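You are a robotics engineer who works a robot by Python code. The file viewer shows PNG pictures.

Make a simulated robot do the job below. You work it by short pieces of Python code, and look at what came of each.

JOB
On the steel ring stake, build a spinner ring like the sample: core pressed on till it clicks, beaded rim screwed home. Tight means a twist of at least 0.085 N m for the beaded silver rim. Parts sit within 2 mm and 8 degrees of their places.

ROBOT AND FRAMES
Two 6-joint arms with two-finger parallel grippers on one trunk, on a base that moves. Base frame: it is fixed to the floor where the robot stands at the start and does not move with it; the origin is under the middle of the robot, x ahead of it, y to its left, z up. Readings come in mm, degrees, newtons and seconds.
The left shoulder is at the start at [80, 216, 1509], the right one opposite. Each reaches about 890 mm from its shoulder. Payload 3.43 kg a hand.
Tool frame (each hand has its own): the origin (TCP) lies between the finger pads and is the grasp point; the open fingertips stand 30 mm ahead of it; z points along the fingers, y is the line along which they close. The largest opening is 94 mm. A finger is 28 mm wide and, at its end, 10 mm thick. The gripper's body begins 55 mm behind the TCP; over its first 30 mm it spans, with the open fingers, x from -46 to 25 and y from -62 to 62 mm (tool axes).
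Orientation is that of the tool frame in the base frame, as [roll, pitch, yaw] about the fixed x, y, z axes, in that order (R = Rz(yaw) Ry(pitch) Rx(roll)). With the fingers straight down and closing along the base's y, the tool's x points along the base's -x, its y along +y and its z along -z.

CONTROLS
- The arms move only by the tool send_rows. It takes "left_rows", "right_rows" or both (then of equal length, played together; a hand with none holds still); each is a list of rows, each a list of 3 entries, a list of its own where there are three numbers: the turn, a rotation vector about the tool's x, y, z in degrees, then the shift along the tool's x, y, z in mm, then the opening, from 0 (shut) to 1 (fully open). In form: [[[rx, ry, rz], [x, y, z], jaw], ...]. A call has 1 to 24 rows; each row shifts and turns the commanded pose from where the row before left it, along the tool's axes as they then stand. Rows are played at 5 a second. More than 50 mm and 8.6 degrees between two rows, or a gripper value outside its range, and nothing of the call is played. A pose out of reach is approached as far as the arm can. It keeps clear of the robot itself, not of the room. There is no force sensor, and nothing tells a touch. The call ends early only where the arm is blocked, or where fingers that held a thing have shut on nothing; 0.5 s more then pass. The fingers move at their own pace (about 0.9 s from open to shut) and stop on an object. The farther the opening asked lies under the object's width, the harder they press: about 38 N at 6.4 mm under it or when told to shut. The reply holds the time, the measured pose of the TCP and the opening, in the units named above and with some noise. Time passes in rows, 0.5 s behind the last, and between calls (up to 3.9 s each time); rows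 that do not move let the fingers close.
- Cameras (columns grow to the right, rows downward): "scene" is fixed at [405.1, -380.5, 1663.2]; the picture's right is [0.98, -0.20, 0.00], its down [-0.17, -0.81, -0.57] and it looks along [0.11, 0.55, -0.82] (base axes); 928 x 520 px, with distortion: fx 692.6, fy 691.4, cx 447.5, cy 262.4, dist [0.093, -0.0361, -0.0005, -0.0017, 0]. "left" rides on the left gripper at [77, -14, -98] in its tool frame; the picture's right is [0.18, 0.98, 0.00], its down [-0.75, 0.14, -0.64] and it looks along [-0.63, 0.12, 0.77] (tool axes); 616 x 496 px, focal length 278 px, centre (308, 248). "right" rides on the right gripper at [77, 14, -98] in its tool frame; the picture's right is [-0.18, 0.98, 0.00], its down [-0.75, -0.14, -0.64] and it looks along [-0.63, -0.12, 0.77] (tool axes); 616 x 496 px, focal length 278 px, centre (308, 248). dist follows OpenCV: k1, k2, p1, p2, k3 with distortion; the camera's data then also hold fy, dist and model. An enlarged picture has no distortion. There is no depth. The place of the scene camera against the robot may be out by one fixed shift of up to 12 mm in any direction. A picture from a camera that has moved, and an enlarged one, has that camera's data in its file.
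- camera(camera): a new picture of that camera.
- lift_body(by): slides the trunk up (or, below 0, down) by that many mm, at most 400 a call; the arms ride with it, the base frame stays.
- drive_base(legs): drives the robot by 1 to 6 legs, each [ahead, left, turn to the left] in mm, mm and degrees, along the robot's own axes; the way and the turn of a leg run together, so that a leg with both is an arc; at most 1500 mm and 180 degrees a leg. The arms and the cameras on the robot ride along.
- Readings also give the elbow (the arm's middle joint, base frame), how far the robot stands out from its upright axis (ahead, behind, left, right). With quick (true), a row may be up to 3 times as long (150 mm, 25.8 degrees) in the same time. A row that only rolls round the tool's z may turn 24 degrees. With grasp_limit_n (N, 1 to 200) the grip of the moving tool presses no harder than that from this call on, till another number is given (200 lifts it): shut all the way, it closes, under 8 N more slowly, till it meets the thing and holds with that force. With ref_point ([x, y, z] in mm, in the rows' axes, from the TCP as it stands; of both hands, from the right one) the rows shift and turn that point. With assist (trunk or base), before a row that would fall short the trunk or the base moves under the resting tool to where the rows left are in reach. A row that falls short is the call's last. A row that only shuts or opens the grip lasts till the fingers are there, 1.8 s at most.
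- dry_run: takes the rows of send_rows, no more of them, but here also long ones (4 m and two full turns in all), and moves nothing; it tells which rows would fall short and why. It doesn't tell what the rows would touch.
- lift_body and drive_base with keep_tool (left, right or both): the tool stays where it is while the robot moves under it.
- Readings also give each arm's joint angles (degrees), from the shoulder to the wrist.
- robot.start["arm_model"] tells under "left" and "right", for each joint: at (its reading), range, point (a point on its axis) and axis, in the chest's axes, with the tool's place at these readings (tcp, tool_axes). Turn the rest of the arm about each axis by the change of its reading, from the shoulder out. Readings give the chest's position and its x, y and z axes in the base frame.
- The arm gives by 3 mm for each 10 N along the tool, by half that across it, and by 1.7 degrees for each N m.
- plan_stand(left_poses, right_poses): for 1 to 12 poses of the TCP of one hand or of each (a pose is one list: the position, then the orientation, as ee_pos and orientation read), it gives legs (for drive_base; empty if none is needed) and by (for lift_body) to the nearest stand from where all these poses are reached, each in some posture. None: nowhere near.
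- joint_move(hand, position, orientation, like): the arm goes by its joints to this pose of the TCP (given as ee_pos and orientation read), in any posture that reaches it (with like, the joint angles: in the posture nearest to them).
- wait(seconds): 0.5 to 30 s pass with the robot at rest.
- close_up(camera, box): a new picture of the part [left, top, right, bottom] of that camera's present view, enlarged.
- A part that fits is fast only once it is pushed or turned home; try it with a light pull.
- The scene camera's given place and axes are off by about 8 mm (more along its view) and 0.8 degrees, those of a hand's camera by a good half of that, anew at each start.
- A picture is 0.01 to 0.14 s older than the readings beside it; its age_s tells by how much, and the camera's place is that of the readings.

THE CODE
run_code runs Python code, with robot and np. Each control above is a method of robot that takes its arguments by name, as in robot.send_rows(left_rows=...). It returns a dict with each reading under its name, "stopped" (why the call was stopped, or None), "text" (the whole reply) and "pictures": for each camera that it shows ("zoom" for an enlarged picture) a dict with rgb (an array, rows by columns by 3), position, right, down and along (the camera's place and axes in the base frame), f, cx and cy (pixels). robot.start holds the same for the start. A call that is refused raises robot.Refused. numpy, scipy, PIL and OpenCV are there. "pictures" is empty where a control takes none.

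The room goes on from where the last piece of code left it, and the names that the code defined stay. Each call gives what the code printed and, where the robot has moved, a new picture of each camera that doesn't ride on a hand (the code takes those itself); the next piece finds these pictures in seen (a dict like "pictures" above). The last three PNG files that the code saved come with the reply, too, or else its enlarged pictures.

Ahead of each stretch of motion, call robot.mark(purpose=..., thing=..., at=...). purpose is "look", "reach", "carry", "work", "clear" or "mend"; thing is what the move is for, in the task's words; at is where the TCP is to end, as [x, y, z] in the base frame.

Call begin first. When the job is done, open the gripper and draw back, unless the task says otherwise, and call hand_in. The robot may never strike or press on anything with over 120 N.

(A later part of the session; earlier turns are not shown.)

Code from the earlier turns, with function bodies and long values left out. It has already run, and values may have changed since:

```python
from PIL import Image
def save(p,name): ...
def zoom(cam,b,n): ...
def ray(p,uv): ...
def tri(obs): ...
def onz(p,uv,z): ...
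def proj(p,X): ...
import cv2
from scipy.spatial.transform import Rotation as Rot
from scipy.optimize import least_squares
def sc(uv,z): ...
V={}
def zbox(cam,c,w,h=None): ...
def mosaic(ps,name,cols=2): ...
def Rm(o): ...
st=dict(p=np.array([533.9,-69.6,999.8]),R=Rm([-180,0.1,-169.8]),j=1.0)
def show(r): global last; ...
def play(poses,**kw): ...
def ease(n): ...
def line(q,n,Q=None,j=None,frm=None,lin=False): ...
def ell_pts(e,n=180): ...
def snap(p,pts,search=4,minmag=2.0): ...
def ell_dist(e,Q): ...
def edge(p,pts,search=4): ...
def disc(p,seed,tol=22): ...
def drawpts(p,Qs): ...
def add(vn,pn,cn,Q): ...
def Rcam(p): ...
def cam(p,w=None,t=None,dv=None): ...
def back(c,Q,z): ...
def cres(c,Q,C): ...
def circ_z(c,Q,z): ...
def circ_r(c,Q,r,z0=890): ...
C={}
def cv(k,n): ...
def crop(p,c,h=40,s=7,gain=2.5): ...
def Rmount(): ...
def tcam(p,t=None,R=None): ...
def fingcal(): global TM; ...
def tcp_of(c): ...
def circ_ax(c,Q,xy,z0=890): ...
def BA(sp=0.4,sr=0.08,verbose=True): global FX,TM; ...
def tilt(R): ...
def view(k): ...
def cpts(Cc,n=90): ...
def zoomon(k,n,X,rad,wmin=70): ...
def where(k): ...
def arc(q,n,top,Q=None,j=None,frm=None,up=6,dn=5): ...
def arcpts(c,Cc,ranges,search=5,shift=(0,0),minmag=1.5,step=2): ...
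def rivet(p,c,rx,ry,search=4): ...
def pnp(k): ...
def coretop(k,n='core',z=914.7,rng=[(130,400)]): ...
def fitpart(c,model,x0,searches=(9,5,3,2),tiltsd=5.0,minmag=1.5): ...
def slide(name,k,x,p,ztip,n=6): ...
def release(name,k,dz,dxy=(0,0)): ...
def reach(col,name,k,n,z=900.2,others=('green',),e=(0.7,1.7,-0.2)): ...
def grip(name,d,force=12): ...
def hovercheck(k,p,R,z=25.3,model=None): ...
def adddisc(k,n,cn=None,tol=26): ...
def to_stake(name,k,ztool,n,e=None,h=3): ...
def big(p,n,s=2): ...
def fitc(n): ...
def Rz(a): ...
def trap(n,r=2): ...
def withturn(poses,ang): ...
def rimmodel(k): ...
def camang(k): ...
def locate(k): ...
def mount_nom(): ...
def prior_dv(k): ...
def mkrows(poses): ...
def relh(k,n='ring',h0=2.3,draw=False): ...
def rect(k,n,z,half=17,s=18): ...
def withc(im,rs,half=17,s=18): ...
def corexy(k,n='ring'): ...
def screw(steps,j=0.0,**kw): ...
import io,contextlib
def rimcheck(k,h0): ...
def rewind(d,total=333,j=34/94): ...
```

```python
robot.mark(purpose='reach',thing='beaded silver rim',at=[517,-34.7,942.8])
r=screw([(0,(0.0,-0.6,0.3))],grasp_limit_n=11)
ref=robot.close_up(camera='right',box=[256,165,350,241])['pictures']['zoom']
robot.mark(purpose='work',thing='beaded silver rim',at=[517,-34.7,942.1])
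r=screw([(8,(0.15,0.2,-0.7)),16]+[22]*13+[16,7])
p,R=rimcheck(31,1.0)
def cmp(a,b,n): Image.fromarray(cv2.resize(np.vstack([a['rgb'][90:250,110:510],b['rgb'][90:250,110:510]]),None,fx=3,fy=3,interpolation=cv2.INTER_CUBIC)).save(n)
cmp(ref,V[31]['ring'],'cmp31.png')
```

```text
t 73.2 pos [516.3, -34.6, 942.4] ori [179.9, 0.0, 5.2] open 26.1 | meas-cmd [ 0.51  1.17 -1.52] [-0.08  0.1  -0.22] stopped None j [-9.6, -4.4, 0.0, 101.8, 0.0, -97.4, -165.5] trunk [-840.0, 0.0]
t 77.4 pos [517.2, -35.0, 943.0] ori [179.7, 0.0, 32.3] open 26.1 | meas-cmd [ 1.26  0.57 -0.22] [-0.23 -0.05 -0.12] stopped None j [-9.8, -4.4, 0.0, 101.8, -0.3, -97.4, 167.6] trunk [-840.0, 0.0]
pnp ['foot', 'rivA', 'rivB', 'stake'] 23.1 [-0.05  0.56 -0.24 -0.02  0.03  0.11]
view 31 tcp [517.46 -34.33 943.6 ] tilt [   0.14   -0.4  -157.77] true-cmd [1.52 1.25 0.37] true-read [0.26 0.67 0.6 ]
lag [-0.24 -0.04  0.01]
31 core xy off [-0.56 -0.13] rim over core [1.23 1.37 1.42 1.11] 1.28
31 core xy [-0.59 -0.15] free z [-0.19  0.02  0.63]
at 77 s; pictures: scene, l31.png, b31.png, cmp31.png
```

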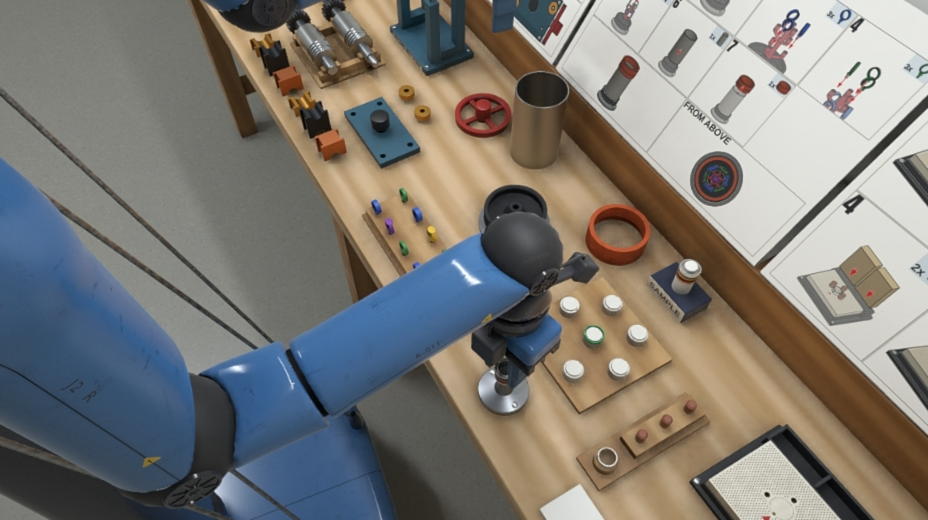

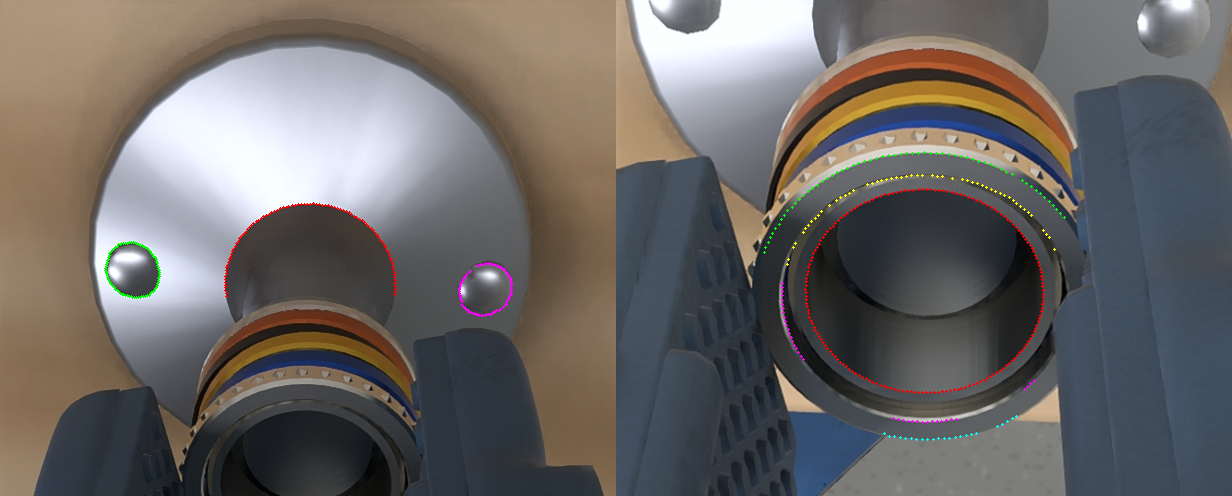

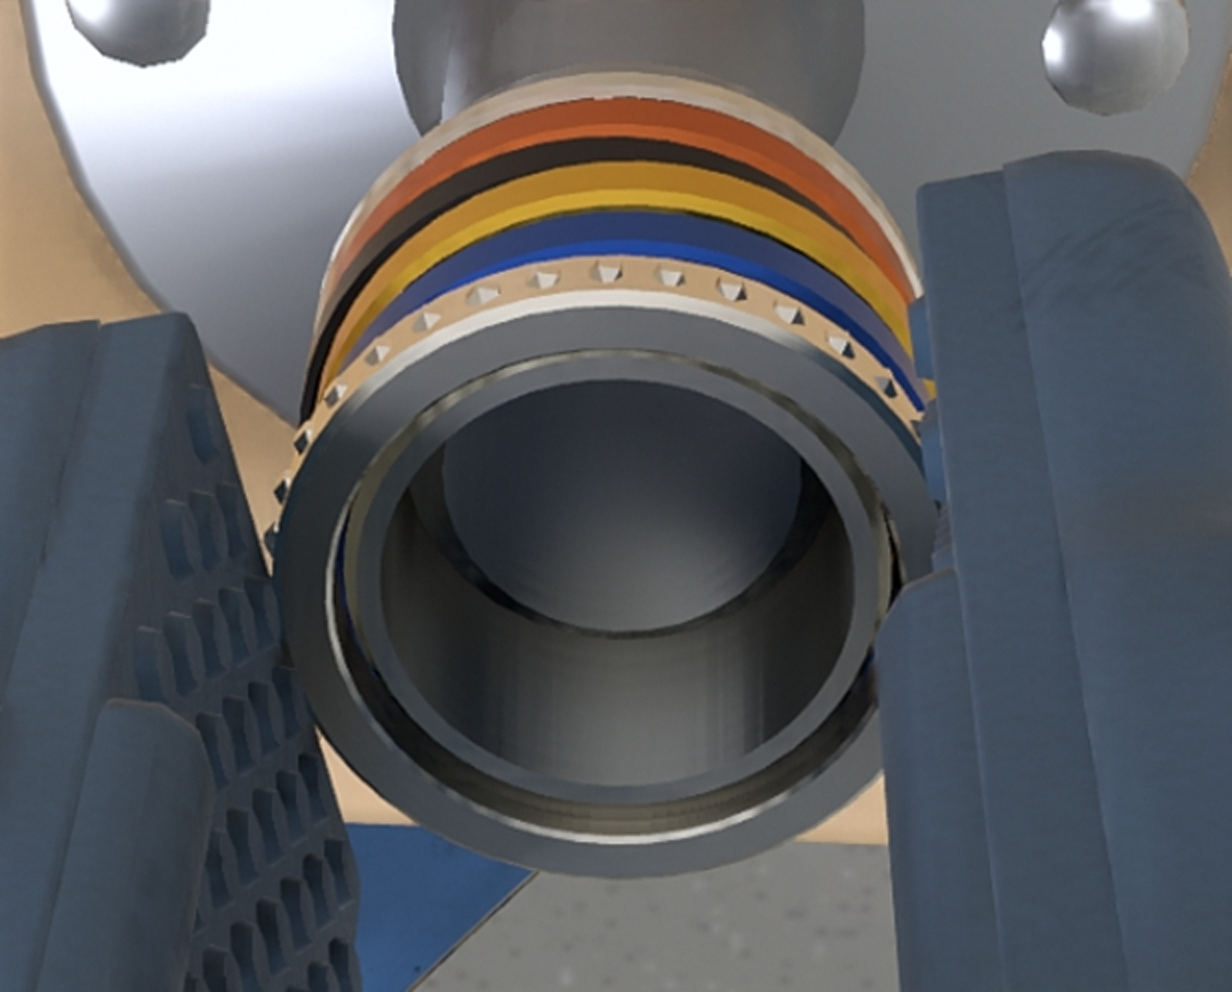

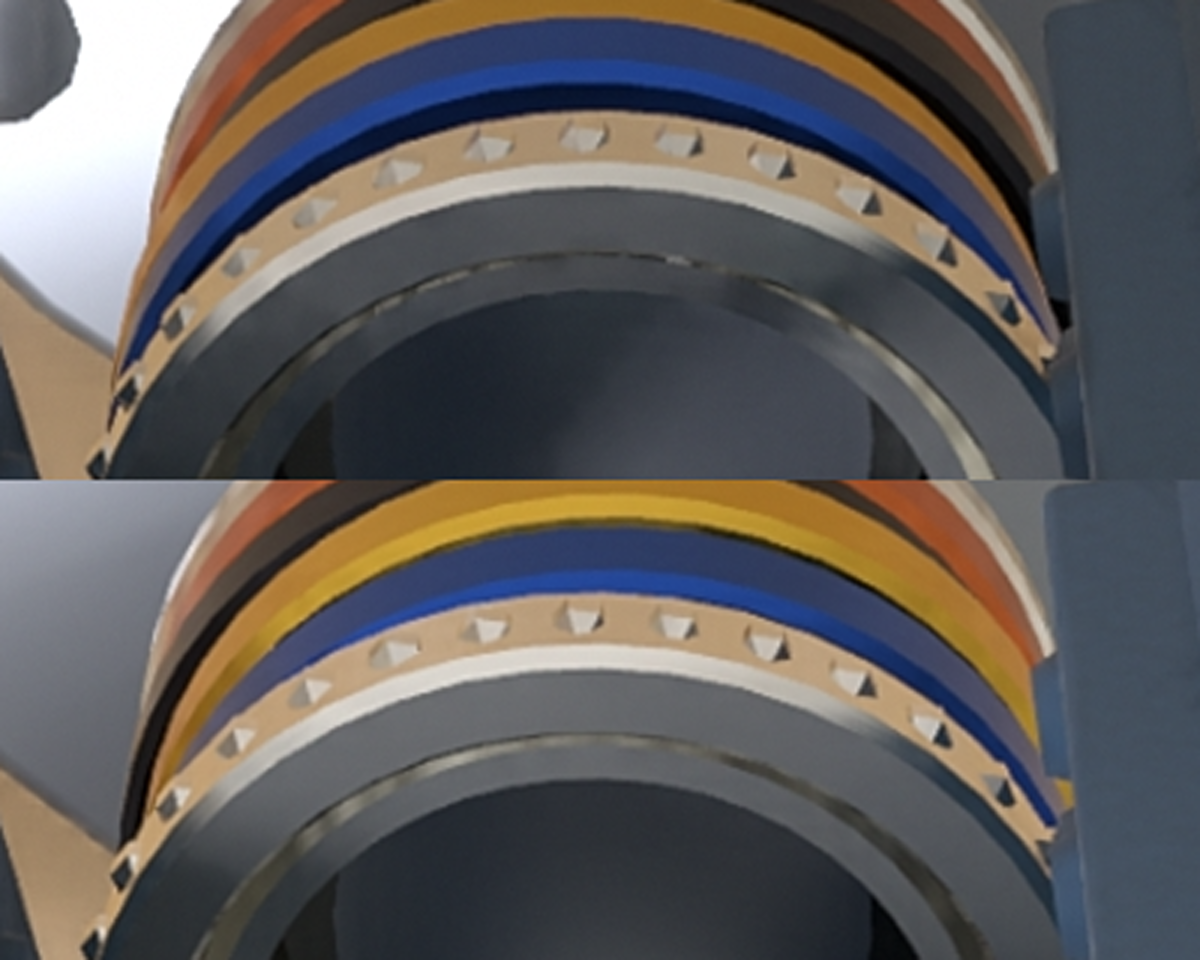

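```python
robot.mark(purpose='mend',thing='ring core',at=[517,-34.7,959])
n=12;a=(333-3-5-7-8-16-16-7)/n
r=screw([0,(0,(0,0,2)),(-3,(0,0,4.5)),(-5,(0,0,5)),(-7,(0,0,3.5)),(-8,(0,0,1.5)),-16]+[-a]*n+[-16,-7],grasp_limit_n=34)
k=32;view(k);im=locate(k);p,R=pnp(k)
zoomon(k,'ring',C['coreS'][:3]+[0,0,5],27)
x,e,im1=fitpart(cv(k,'ring'),rimmodel(k),[*(p+R@[-0.3,-0.12,26.7]),0,0],(6,4,2,1.5))
print('rim',x.round(2),round(e,2),'tool',(R.T@(x[:3]-p)).round(2),'off',(x[:3]-C['coreS'][:3]).round(2))
mosaic([im,im1],'l32.png');big(V[k]['ring'],'b32.png');zoom('scene',[475,330,545,400],'sc32');
```

```text
t 82.0 pos [515.6, -34.4, 959.8] ori [179.9, 0.1, 5.1] open 25.3 | meas-cmd [-0.34  1.17  0.08] [-0.09  0.2  -0.32] stopped None j [-9.7, -4.2, 0.0, 104.5, 0.0, -100.5, -165.3] trunk [-840.0, 0.0]
pnp ['foot', 'rivA', 'rivB'] 18.9 [ 0.91 -0.01  0.09  0.03 -0.02  0.1 ]
view 32 tcp [517.18 -34.33 959.81] tilt [  0.12   0.07 175.01] true-cmd [1.24 1.24 0.08] true-read [1.58 0.07 0.01]
rim [516.48 -34.35 932.62  -1.8   -0.7 ] 0.34 tool [-0.66 -0.06 27.19] off [-0.51  0.32 18.19]
sc32 {'f': 5141.6, 'cx': 0.8, 'cy': -501.7} (518, 928, 3)
at 82 s; pictures: scene, l32.png, b32.png, sc32.png
```

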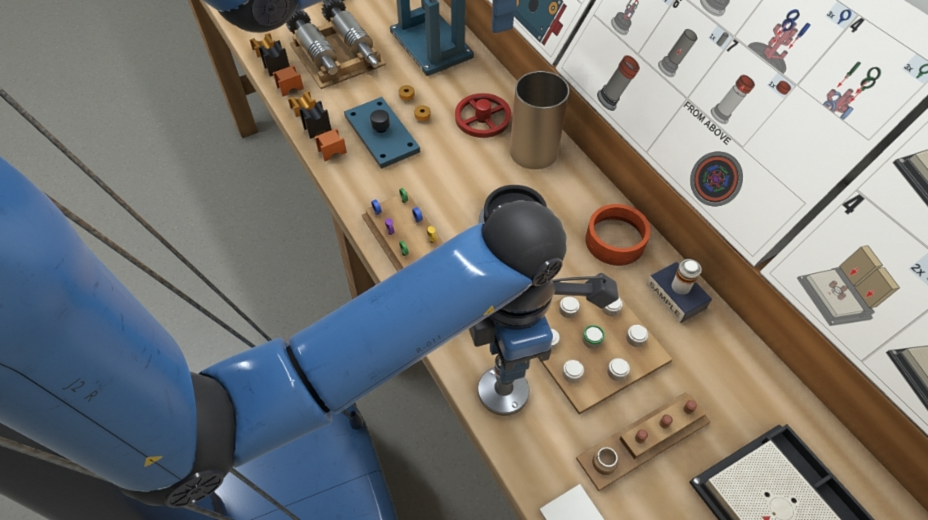

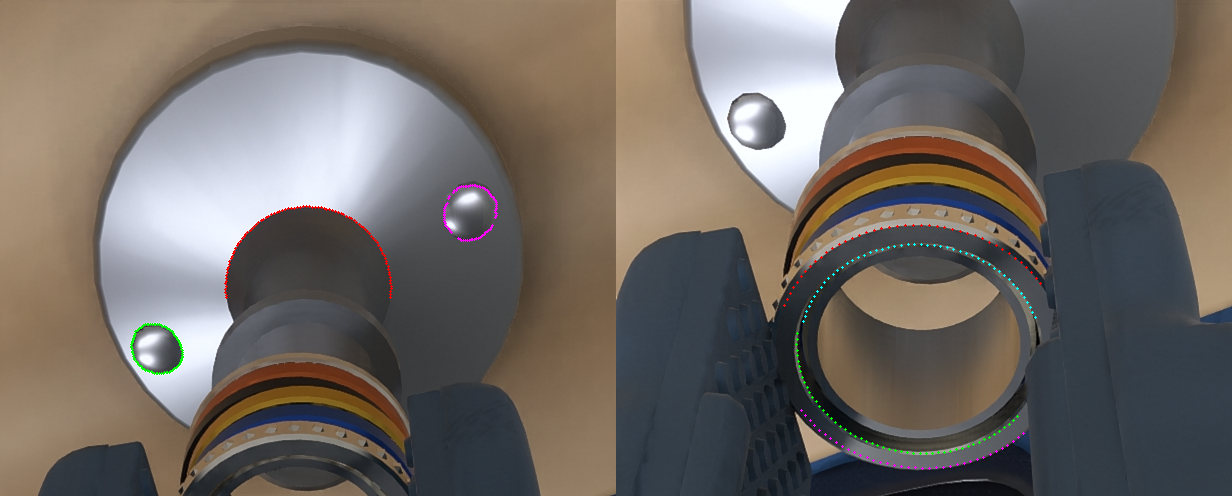

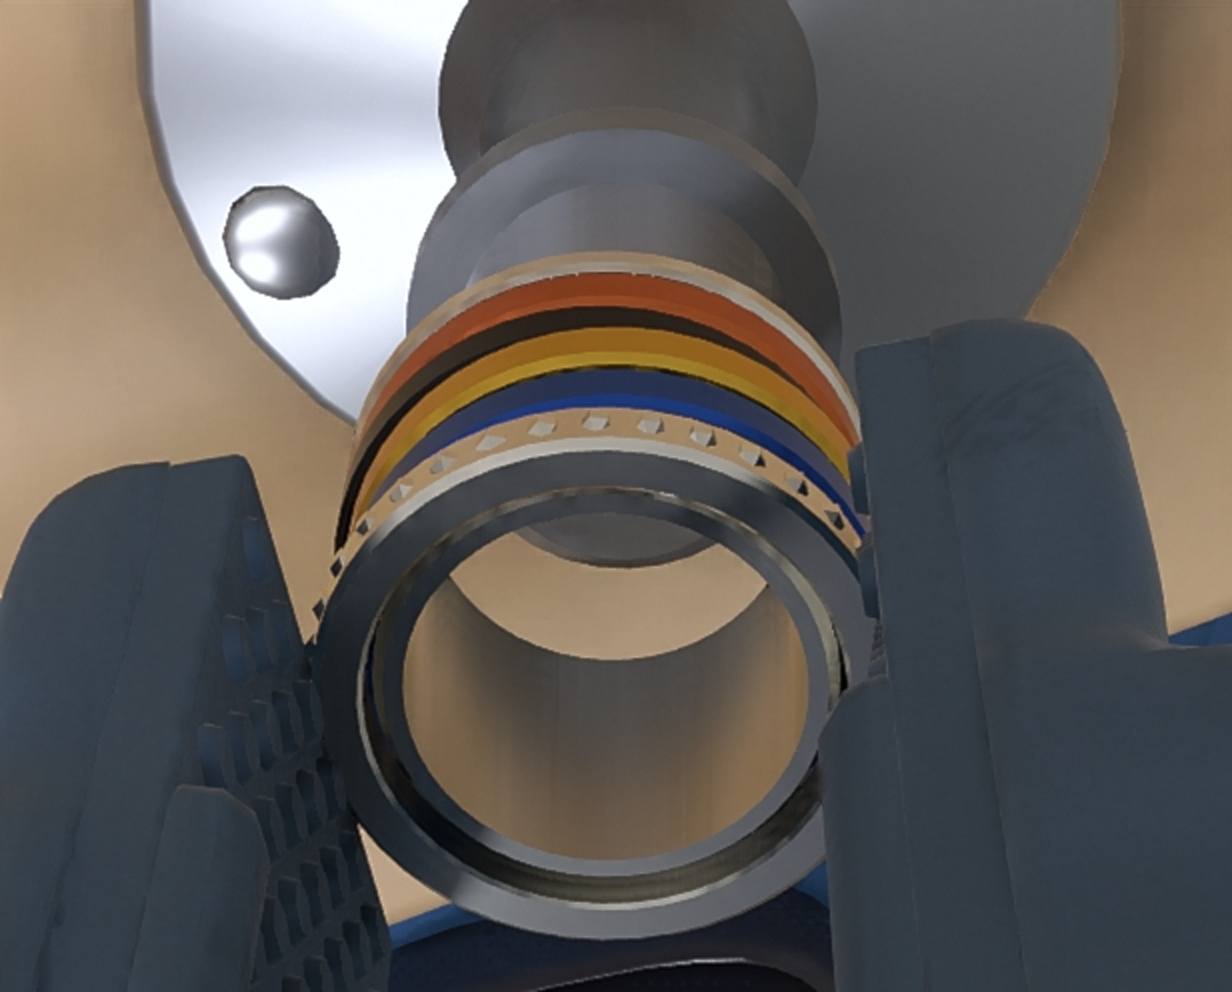

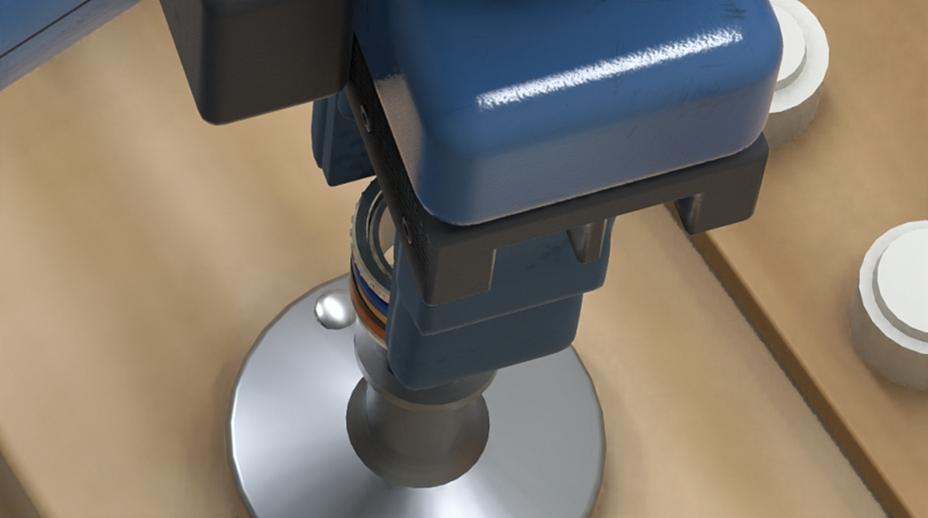

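```python
def coremodel(k,hb=-18.15):
    a=camang(k)
    return [(r_,dz,x+a,y+a) for r_,dz,x,y in [(9.34,0,-230,50),(9.34,hb,-45,45),(13.19,-18.62,135,230)]]
for hb in (-18.0,-18.2,-18.4):
    x,e,im=fitpart(cv(4,'core'),coremodel(4,hb),[517,-34.95,930.4,0,0],(3,2,1.5));print(hb,x.round(2),round(e,3))
p,R=where(32)
for hb in (-18.0,-18.4,-18.2):
    x,e,im2=fitpart(cv(32,'ring'),coremodel(32,hb),[516.6,-34.35,931.6,0,0],(3,2,1.5));print(hb,x.round(2),round(e,3),'bottom off',(x[:3]+Rot.from_rotvec(np.radians([x[3],x[4],0])).apply([0,0,-18.75])-C['stake'][:3]).round(2))
mosaic([im,im2],'m32.png')
c=cv(32,'ring');print('collar',circ_ax(c,np.array([(625,128),(440,230),(800,215),(408,320),(840,330),(520,155),(730,155)])/2,C['stake'],896))
```

```text
-18.0 [517.03 -34.92 930.31  -0.44   0.33] 0.26
-18.2 [516.97 -34.9  930.4   -0.49   0.11] 0.015
-18.4 [516.91 -34.89 930.49  -0.52  -0.12] 0.249
view 32 tcp [517.18 -34.33 959.81] tilt [  0.12   0.07 175.01] true-cmd [1.24 1.24 0.08] true-read [1.58 0.07 0.01]
-18.0 [516.56 -34.18 931.53  -0.03  -0.55] 0.255 bottom off [-0.25  0.48  6.21]
-18.4 [516.69 -34.22 931.75   0.05  -0.12] 0.229 bottom off [-0.26  0.47  6.43]
-18.2 [516.62 -34.2  931.62   0.02  -0.33] 0.057 bottom off [-0.26  0.48  6.3 ]
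collar (array([895.59,  11.82]), array([ 0.07, -0.22,  0.08, -0.03,  0.11, -0.1 ,  0.09]))
at 82 s; pictures: m32.png
```

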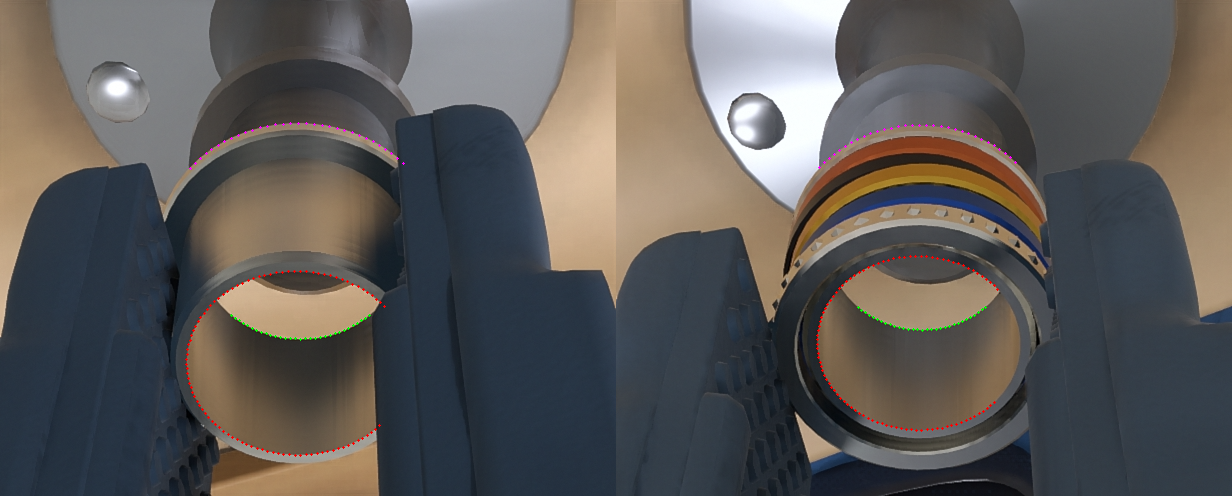

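```python
robot.mark(purpose='work',thing='ring core',at=[517.4,-34.8,942.4])
p0=st['p'].copy()
r=play([(p0+[0.1,-0.55,-dz],st['R'],0.0) for dz in (1.5,4.5,8,12,15.5,18.5,21.5,24.5,27,28.3,28.7,28.7)])
p,R=rimcheck(33,1.3)
```

```text
t 84.6 pos [515.9, -35.2, 939.8] ori [179.7, -0.4, 5.5] open 25.4 | meas-cmd [-0.14  0.92  8.78] [-0.24 -0.31  0.08] stopped None j [-9.6, -4.2, 0.0, 100.9, -0.2, -96.4, -165.8] trunk [-840.0, 0.0]
pnp ['foot', 'rivA', 'rivB', 'stake'] 20.8 [1.01 0.22 0.27 0.02 0.01 0.09]
view 33 tcp [517.46 -34.67 940.05] tilt [ -0.61   0.29 175.44] true-cmd [1.42 1.45 9.02] true-read [1.56 0.53 0.25]
lag [-0.18 -0.28  0.22]
33 core xy off [ 0.05 -0.07] rim over core [1.35 1.2  1.34 1.17] 1.27
33 core xy [ 0.07 -0.07] free z [-0.13 -0.05 -0.29]
at 85 s; pictures: scene, r33.png, l33.png, b33.png
```

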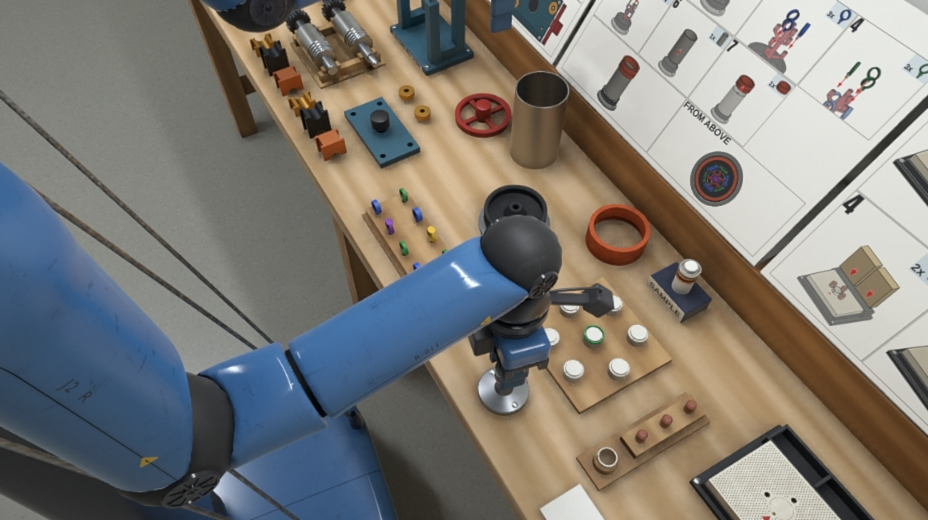

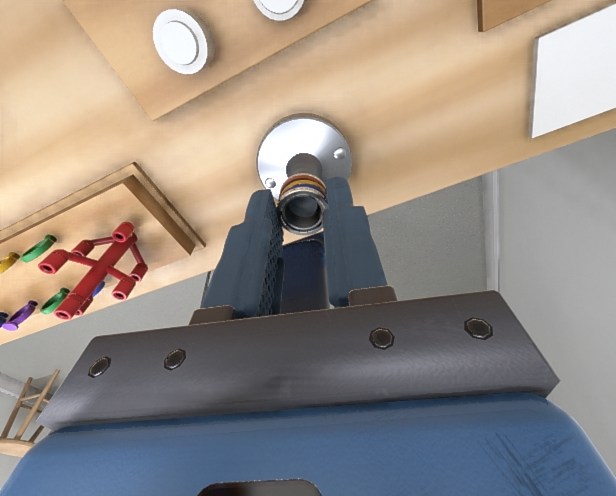

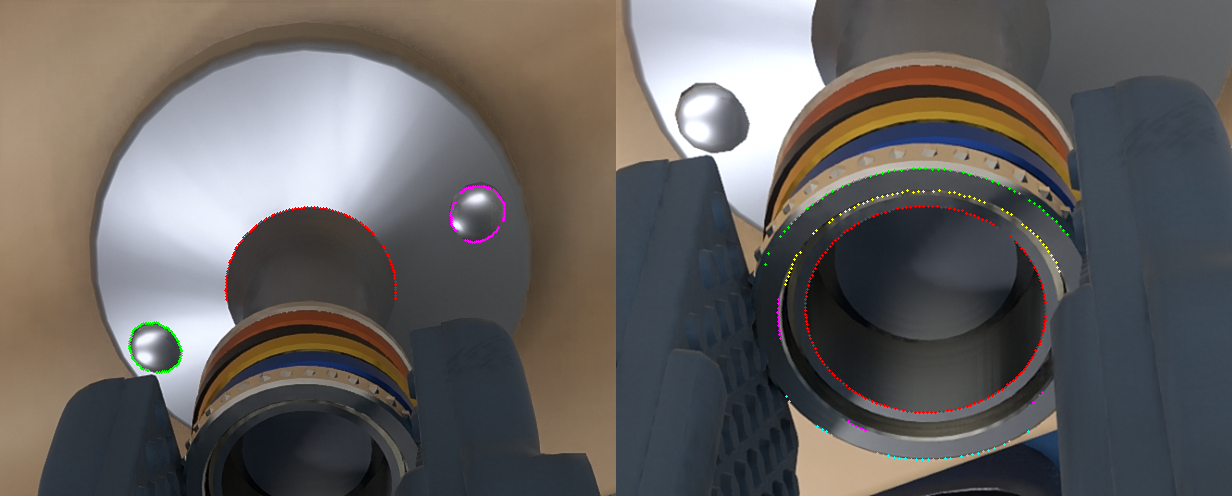

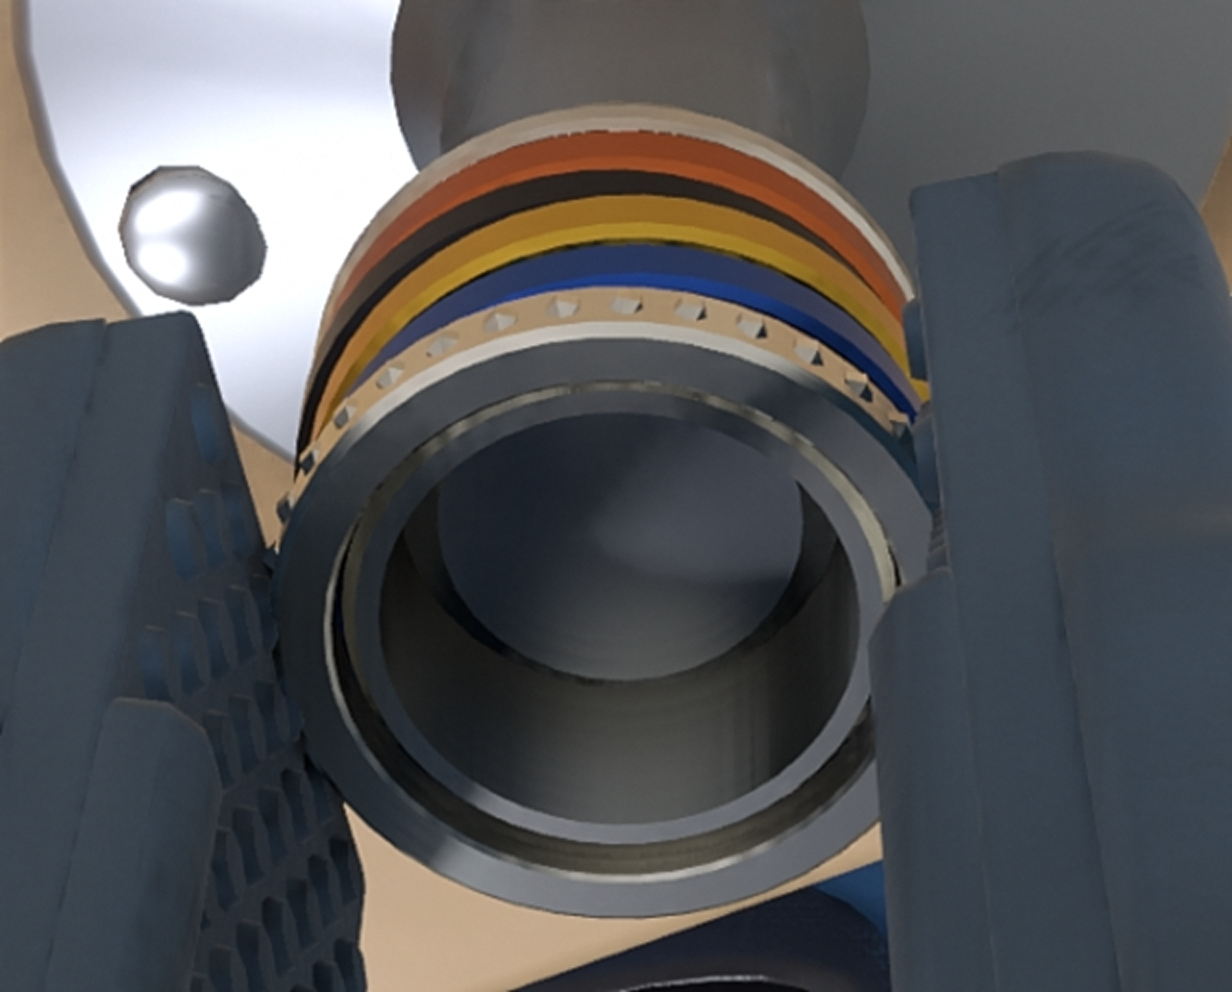

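```python
robot.mark(purpose='work',thing='ring core',at=[517.4,-34.7,940.3])
r=play(line(st['p']+[0,0,11.6],4))
p,R=rimcheck(34,1.3);print('axis',np.degrees(R[:2,2]).round(2))
```

```text
t 85.9 pos [518.1, -35.8, 941.6] ori [-180.0, 0.1, 5.5] open 25.4 | meas-cmd [ 2.06  0.32 -1.02] [0.01 0.21 0.08] stopped None j [-9.4, -4.4, 0.0, 101.6, 0.0, -97.2, -165.9] trunk [-840.0, 0.0]
pnp ['foot', 'rivA', 'rivB', 'stake'] 18.9 [ 0.24  0.24  0.27 -0.04  0.05  0.09]
view 34 tcp [517.61 -35.54 942.09] tilt [  0.19   0.07 175.41] true-cmd [ 1.57  0.58 -0.54] true-read [-0.49  0.26  0.49]
lag [-0.02  0.24  0.2 ]
34 core xy off [-0.03  0.  ] rim over core [1.05 0.99 1.08 1.01] 1.03
34 core xy [0.47 0.15] free z [0.77 0.1  0.65]
axis [-0.13 -0.04]
at 86 s; pictures: scene, r34.png, l34.png, b34.png
```

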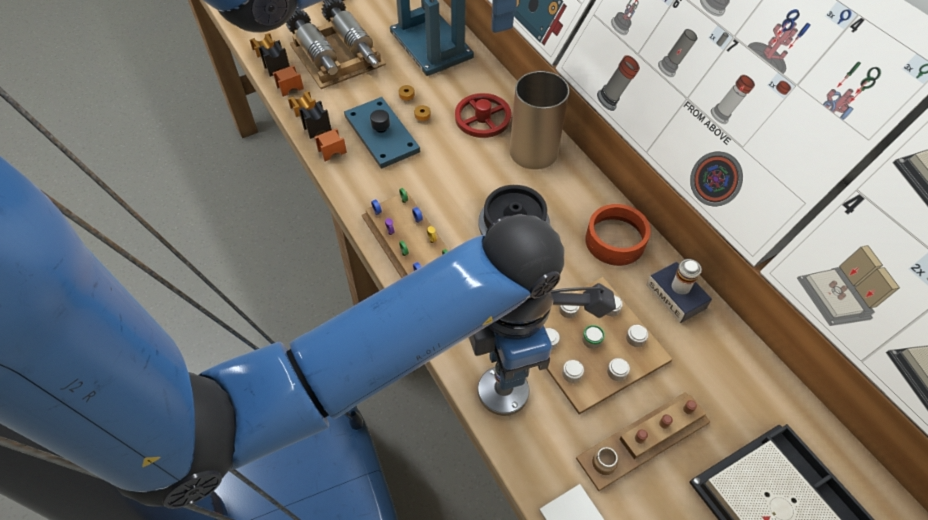

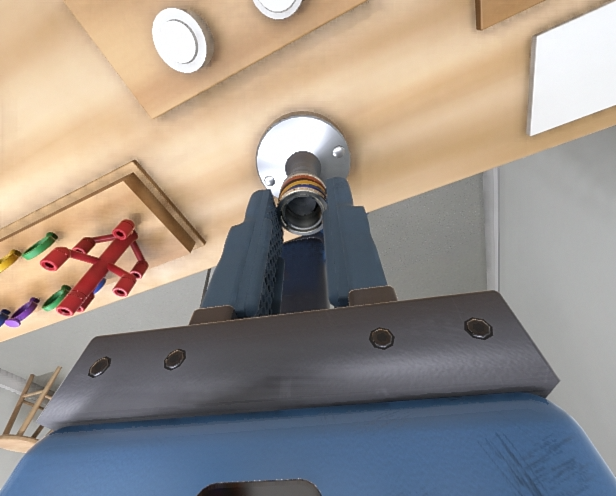

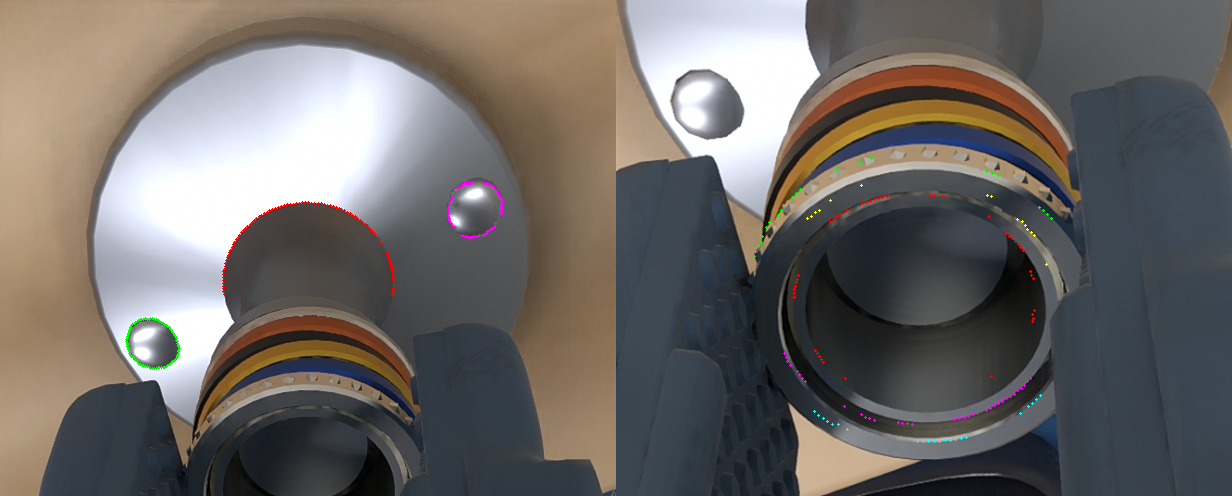

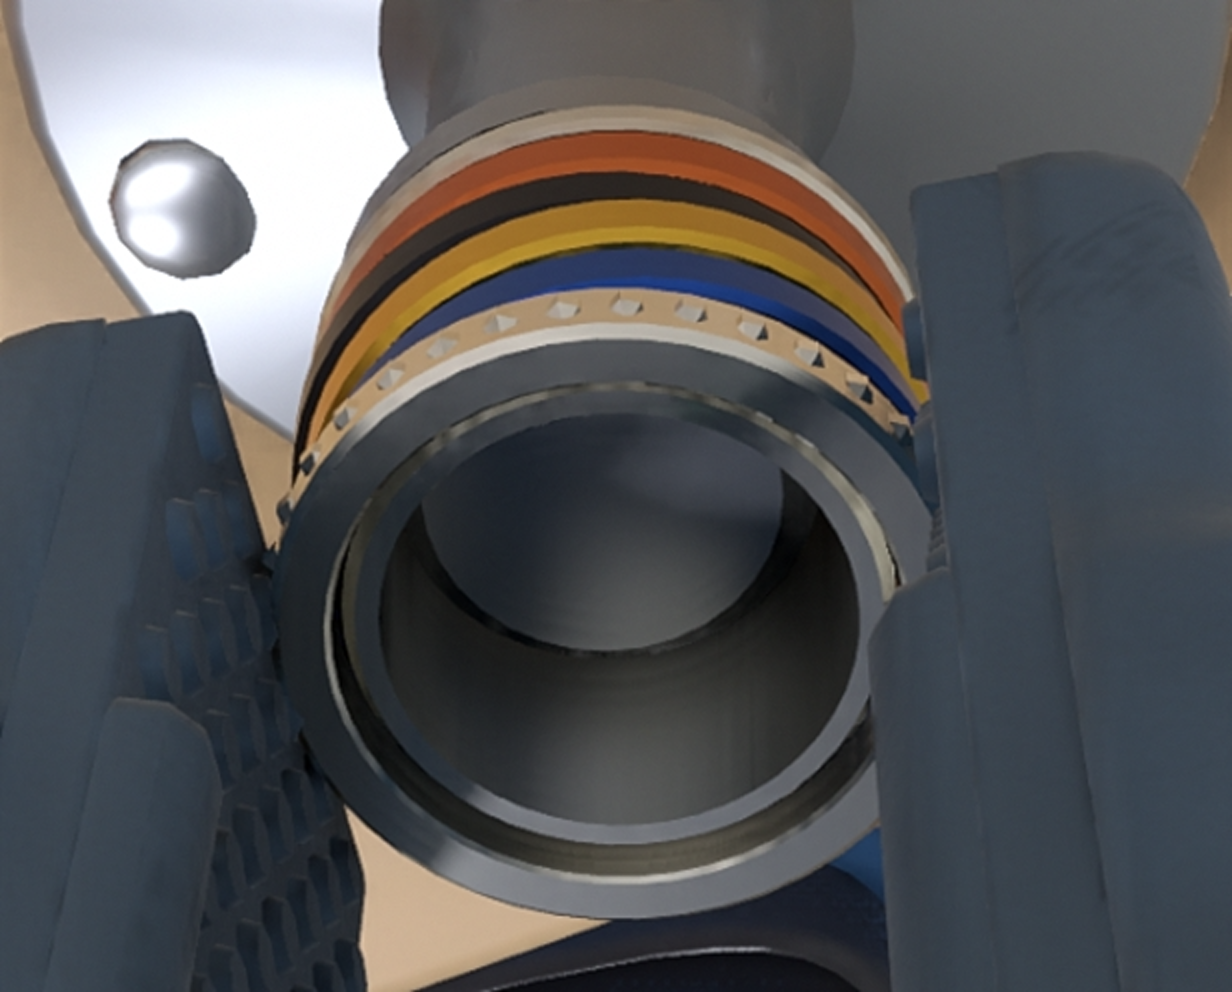

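```python
c=cv(34,'ring');x,e,im=fitpart(c,coremodel(34)[::2],[517.2,-35.5,916.4,0,0],(6,3,2),0.3);print('core now',(x[:3]-C['coreS'][:3]).round(2),x[3:].round(2),e)
robot.mark(purpose='mend',thing='ring core',at=[517.4,-34.8,955])
p0=st['p'].copy();up=line(p0+[0,0.3,32],5);dn=line(p0+[-0.1,0.5,13],4,frm=up[-1])
r=play(up+dn,grasp_limit_n=200)
k=35;view(k);im=locate(k);p,R=pnp(k);zoomon(k,'ring',C['coreS'][:3]+[0,0,5],27)
x,e,im2=fitpart(cv(k,'ring'),coremodel(k,-18.2),[*(p+R@[-0.4,0,25.65]),0,0],(6,3,2,1.5))
bo=x[:3]+Rot.from_rotvec(np.radians([x[3],x[4],0])).apply([0,0,-18.8])-C['stake'][:3];print(x.round(2),round(e,3),'bottom off',bo.round(2),'axis',np.degrees(R[:2,2]).round(2))
mosaic([im,im2],'l35.png');big(V[k]['ring'],'b35.png')
```

```text
core now [-0.19 -0.85  1.84] [0.31 0.47] 0.031216565787913608
t 88.1 pos [517.1, -33.9, 955.9] ori [179.9, 0.1, 5.5] open 25.4 | meas-cmd [1.16 1.72 0.28] [-0.09  0.2   0.08] stopped None j [-9.7, -4.2, 0.0, 103.6, -0.1, -99.6, -165.6] trunk [-840.0, 0.0]
pnp ['foot', 'rivA', 'rivB'] 17.3 [ 0.59  0.21 -0.44  0.03 -0.02  0.1 ]
view 35 tcp [517.58 -34.29 955.19] tilt [  0.12   0.11 175.39] true-cmd [ 1.64  1.33 -0.44] true-read [ 0.48 -0.39 -0.71]
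[516.84 -34.27 929.42   0.31   0.42] 0.015 bottom off [-0.29  0.5   4.05] axis [-0.08 -0.07]
at 88 s; pictures: scene, r35.png, l35.png, b35.png
```

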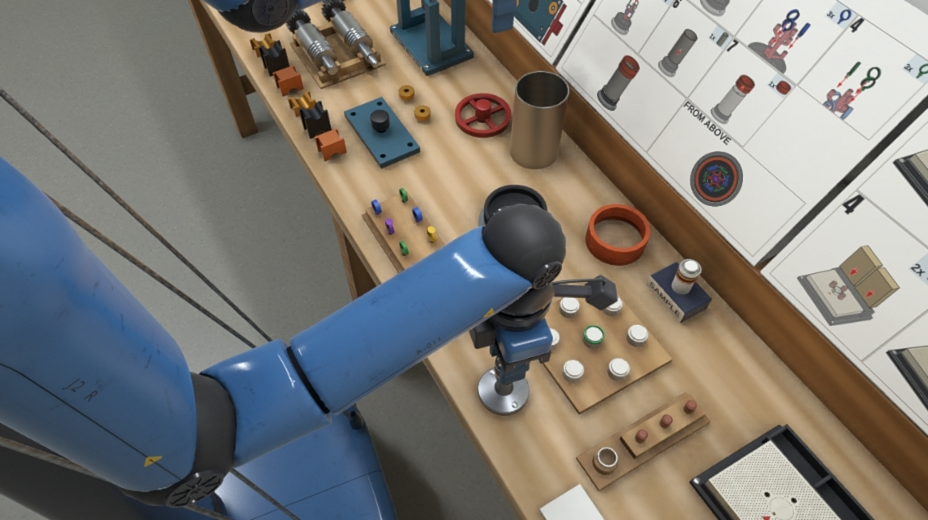

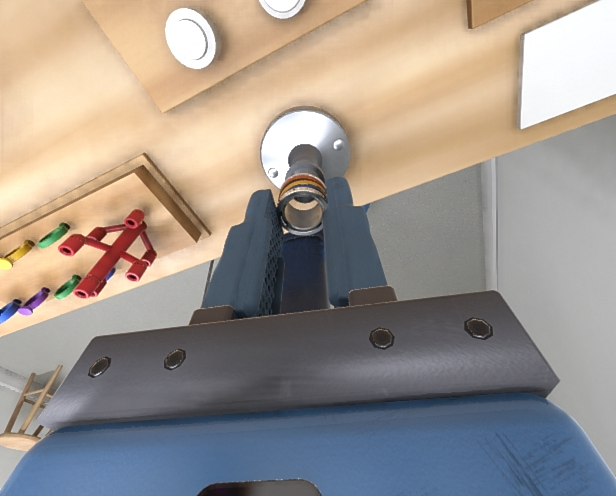

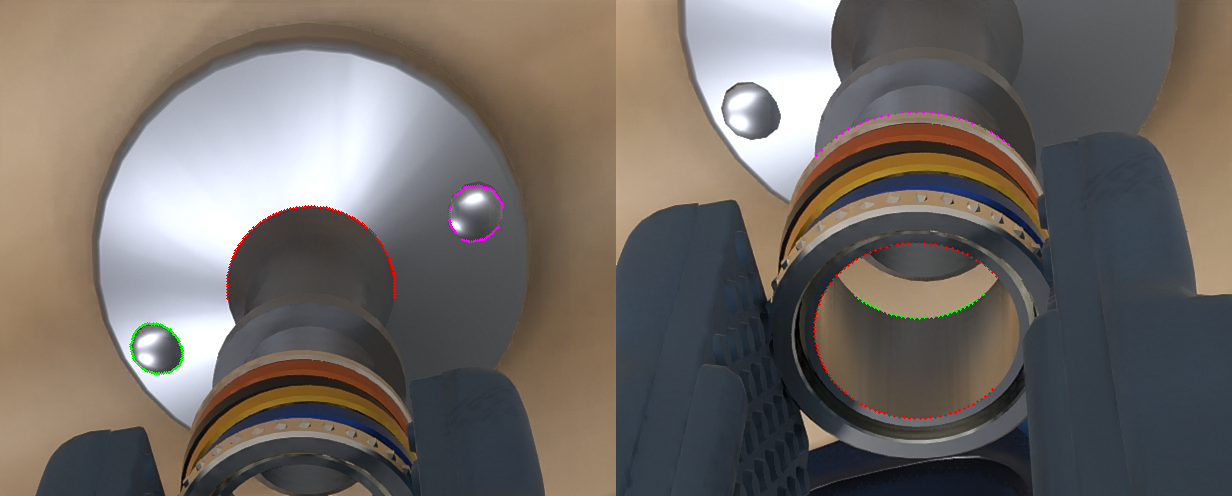

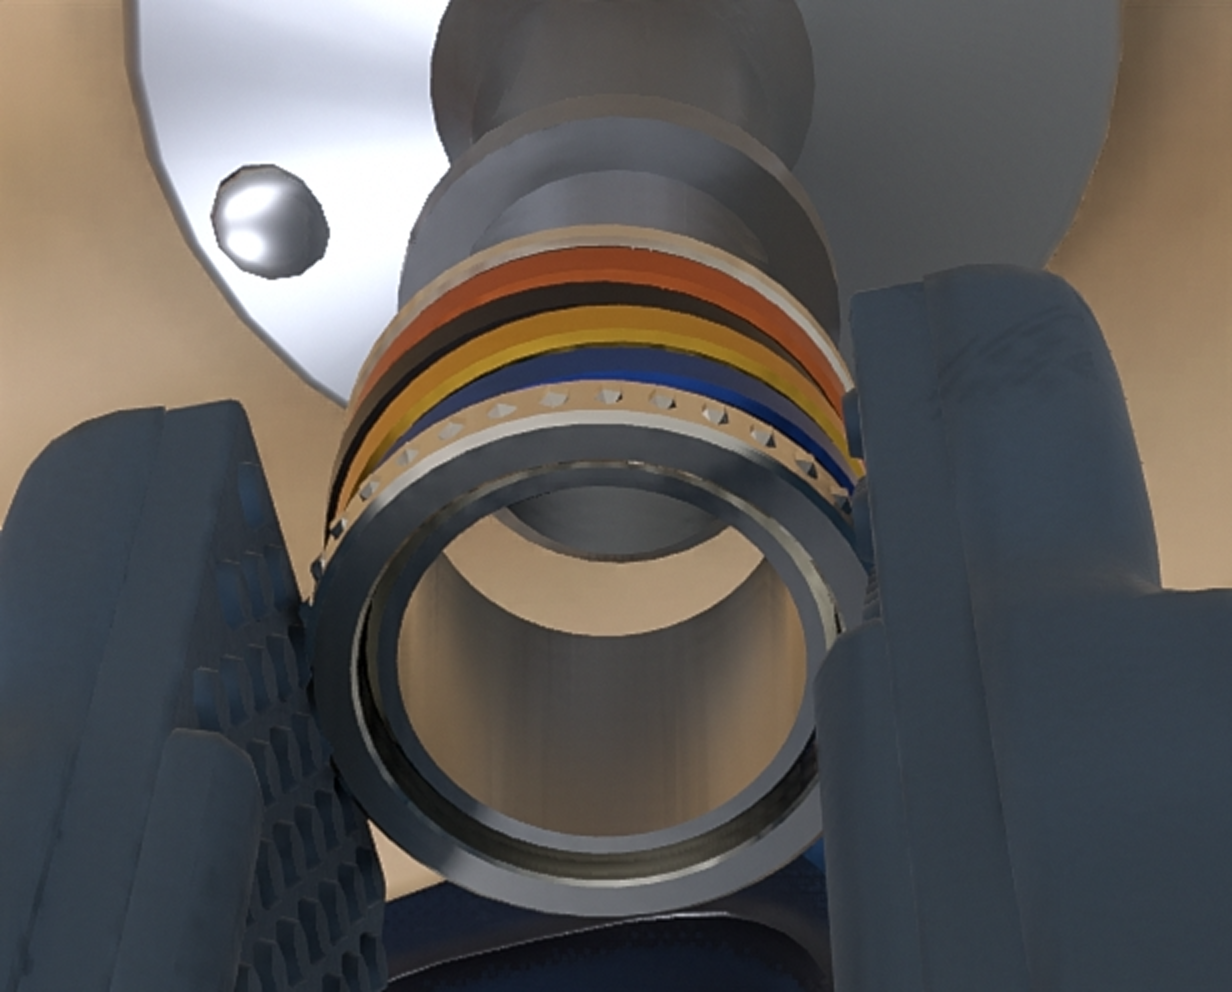

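```python
robot.mark(purpose='work',thing='ring core',at=[517.4,-34.6,940.0])
p0=st['p'].copy()
r=play([(p0+[0,0,-dz],st['R'],0.0) for dz in (1.5,4.5,8,11.5,14.5,17.5,21,24.5,27.5,30,31,31)])
def corecheck(k,guess=None):
    view(k);im=locate(k)
    with contextlib.redirect_stdout(io.StringIO()): pnp(k)
    V[k]['ring']=robot.close_up(camera='right',box=[256,165,350,241])['pictures']['zoom'];A=camang(k)
    try: add(k,'ring','stake',arcpts(cv(k,'ring'),C['stake'],[(A-95,A+95)],5))
    except Exception as ex: print('no pin')
    p,R=pnp(k);print('axis',np.degrees(R[:2,2]).round(2),'lag',Rot.from_matrix(R@st['R'].T).as_rotvec(degrees=True).round(2))
    x,e,im1=fitpart(cv(k,'ring'),coremodel(k)[::2],[*(C['coreS'][:3] if guess is None else p+R@guess),0,0],(8,4,2),0.3);print('core off',(x[:3]-C['coreS'][:3]).round(2),x[3:].round(2),round(e,3))
    mosaic([im,im1],f'l{k}.png');big(V[k]['ring'],f'b{k}.png');return p,R
p,R=corecheck(36)
```

```text
t 90.6 pos [517.7, -33.9, 939.4] ori [179.6, -0.5, 5.4] open 25.4 | meas-cmd [ 1.76  1.72 14.78] [-0.33 -0.42 -0.02] stopped None j [-9.9, -4.0, 0.0, 100.4, -0.6, -96.2, -165.4] trunk [-840.0, 0.0]
pnp ['foot', 'rivA', 'rivB', 'stake'] 23.3 [ 0.43  0.33  0.06 -0.12  0.04  0.1 ]
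view 36 tcp [517.48 -34.49 938.99] tilt [ -0.79   0.75 175.31] true-cmd [ 1.54  1.13 14.36] true-read [-0.22 -0.59 -0.41]
axis [ 0.5  -0.51] lag [-0.49 -0.38  0.09]
core off [-0.03 -0.02 -0.13] [ 0.15 -0.03] 0.015
at 91 s; pictures: scene, r36.png, l36.png, b36.png
```

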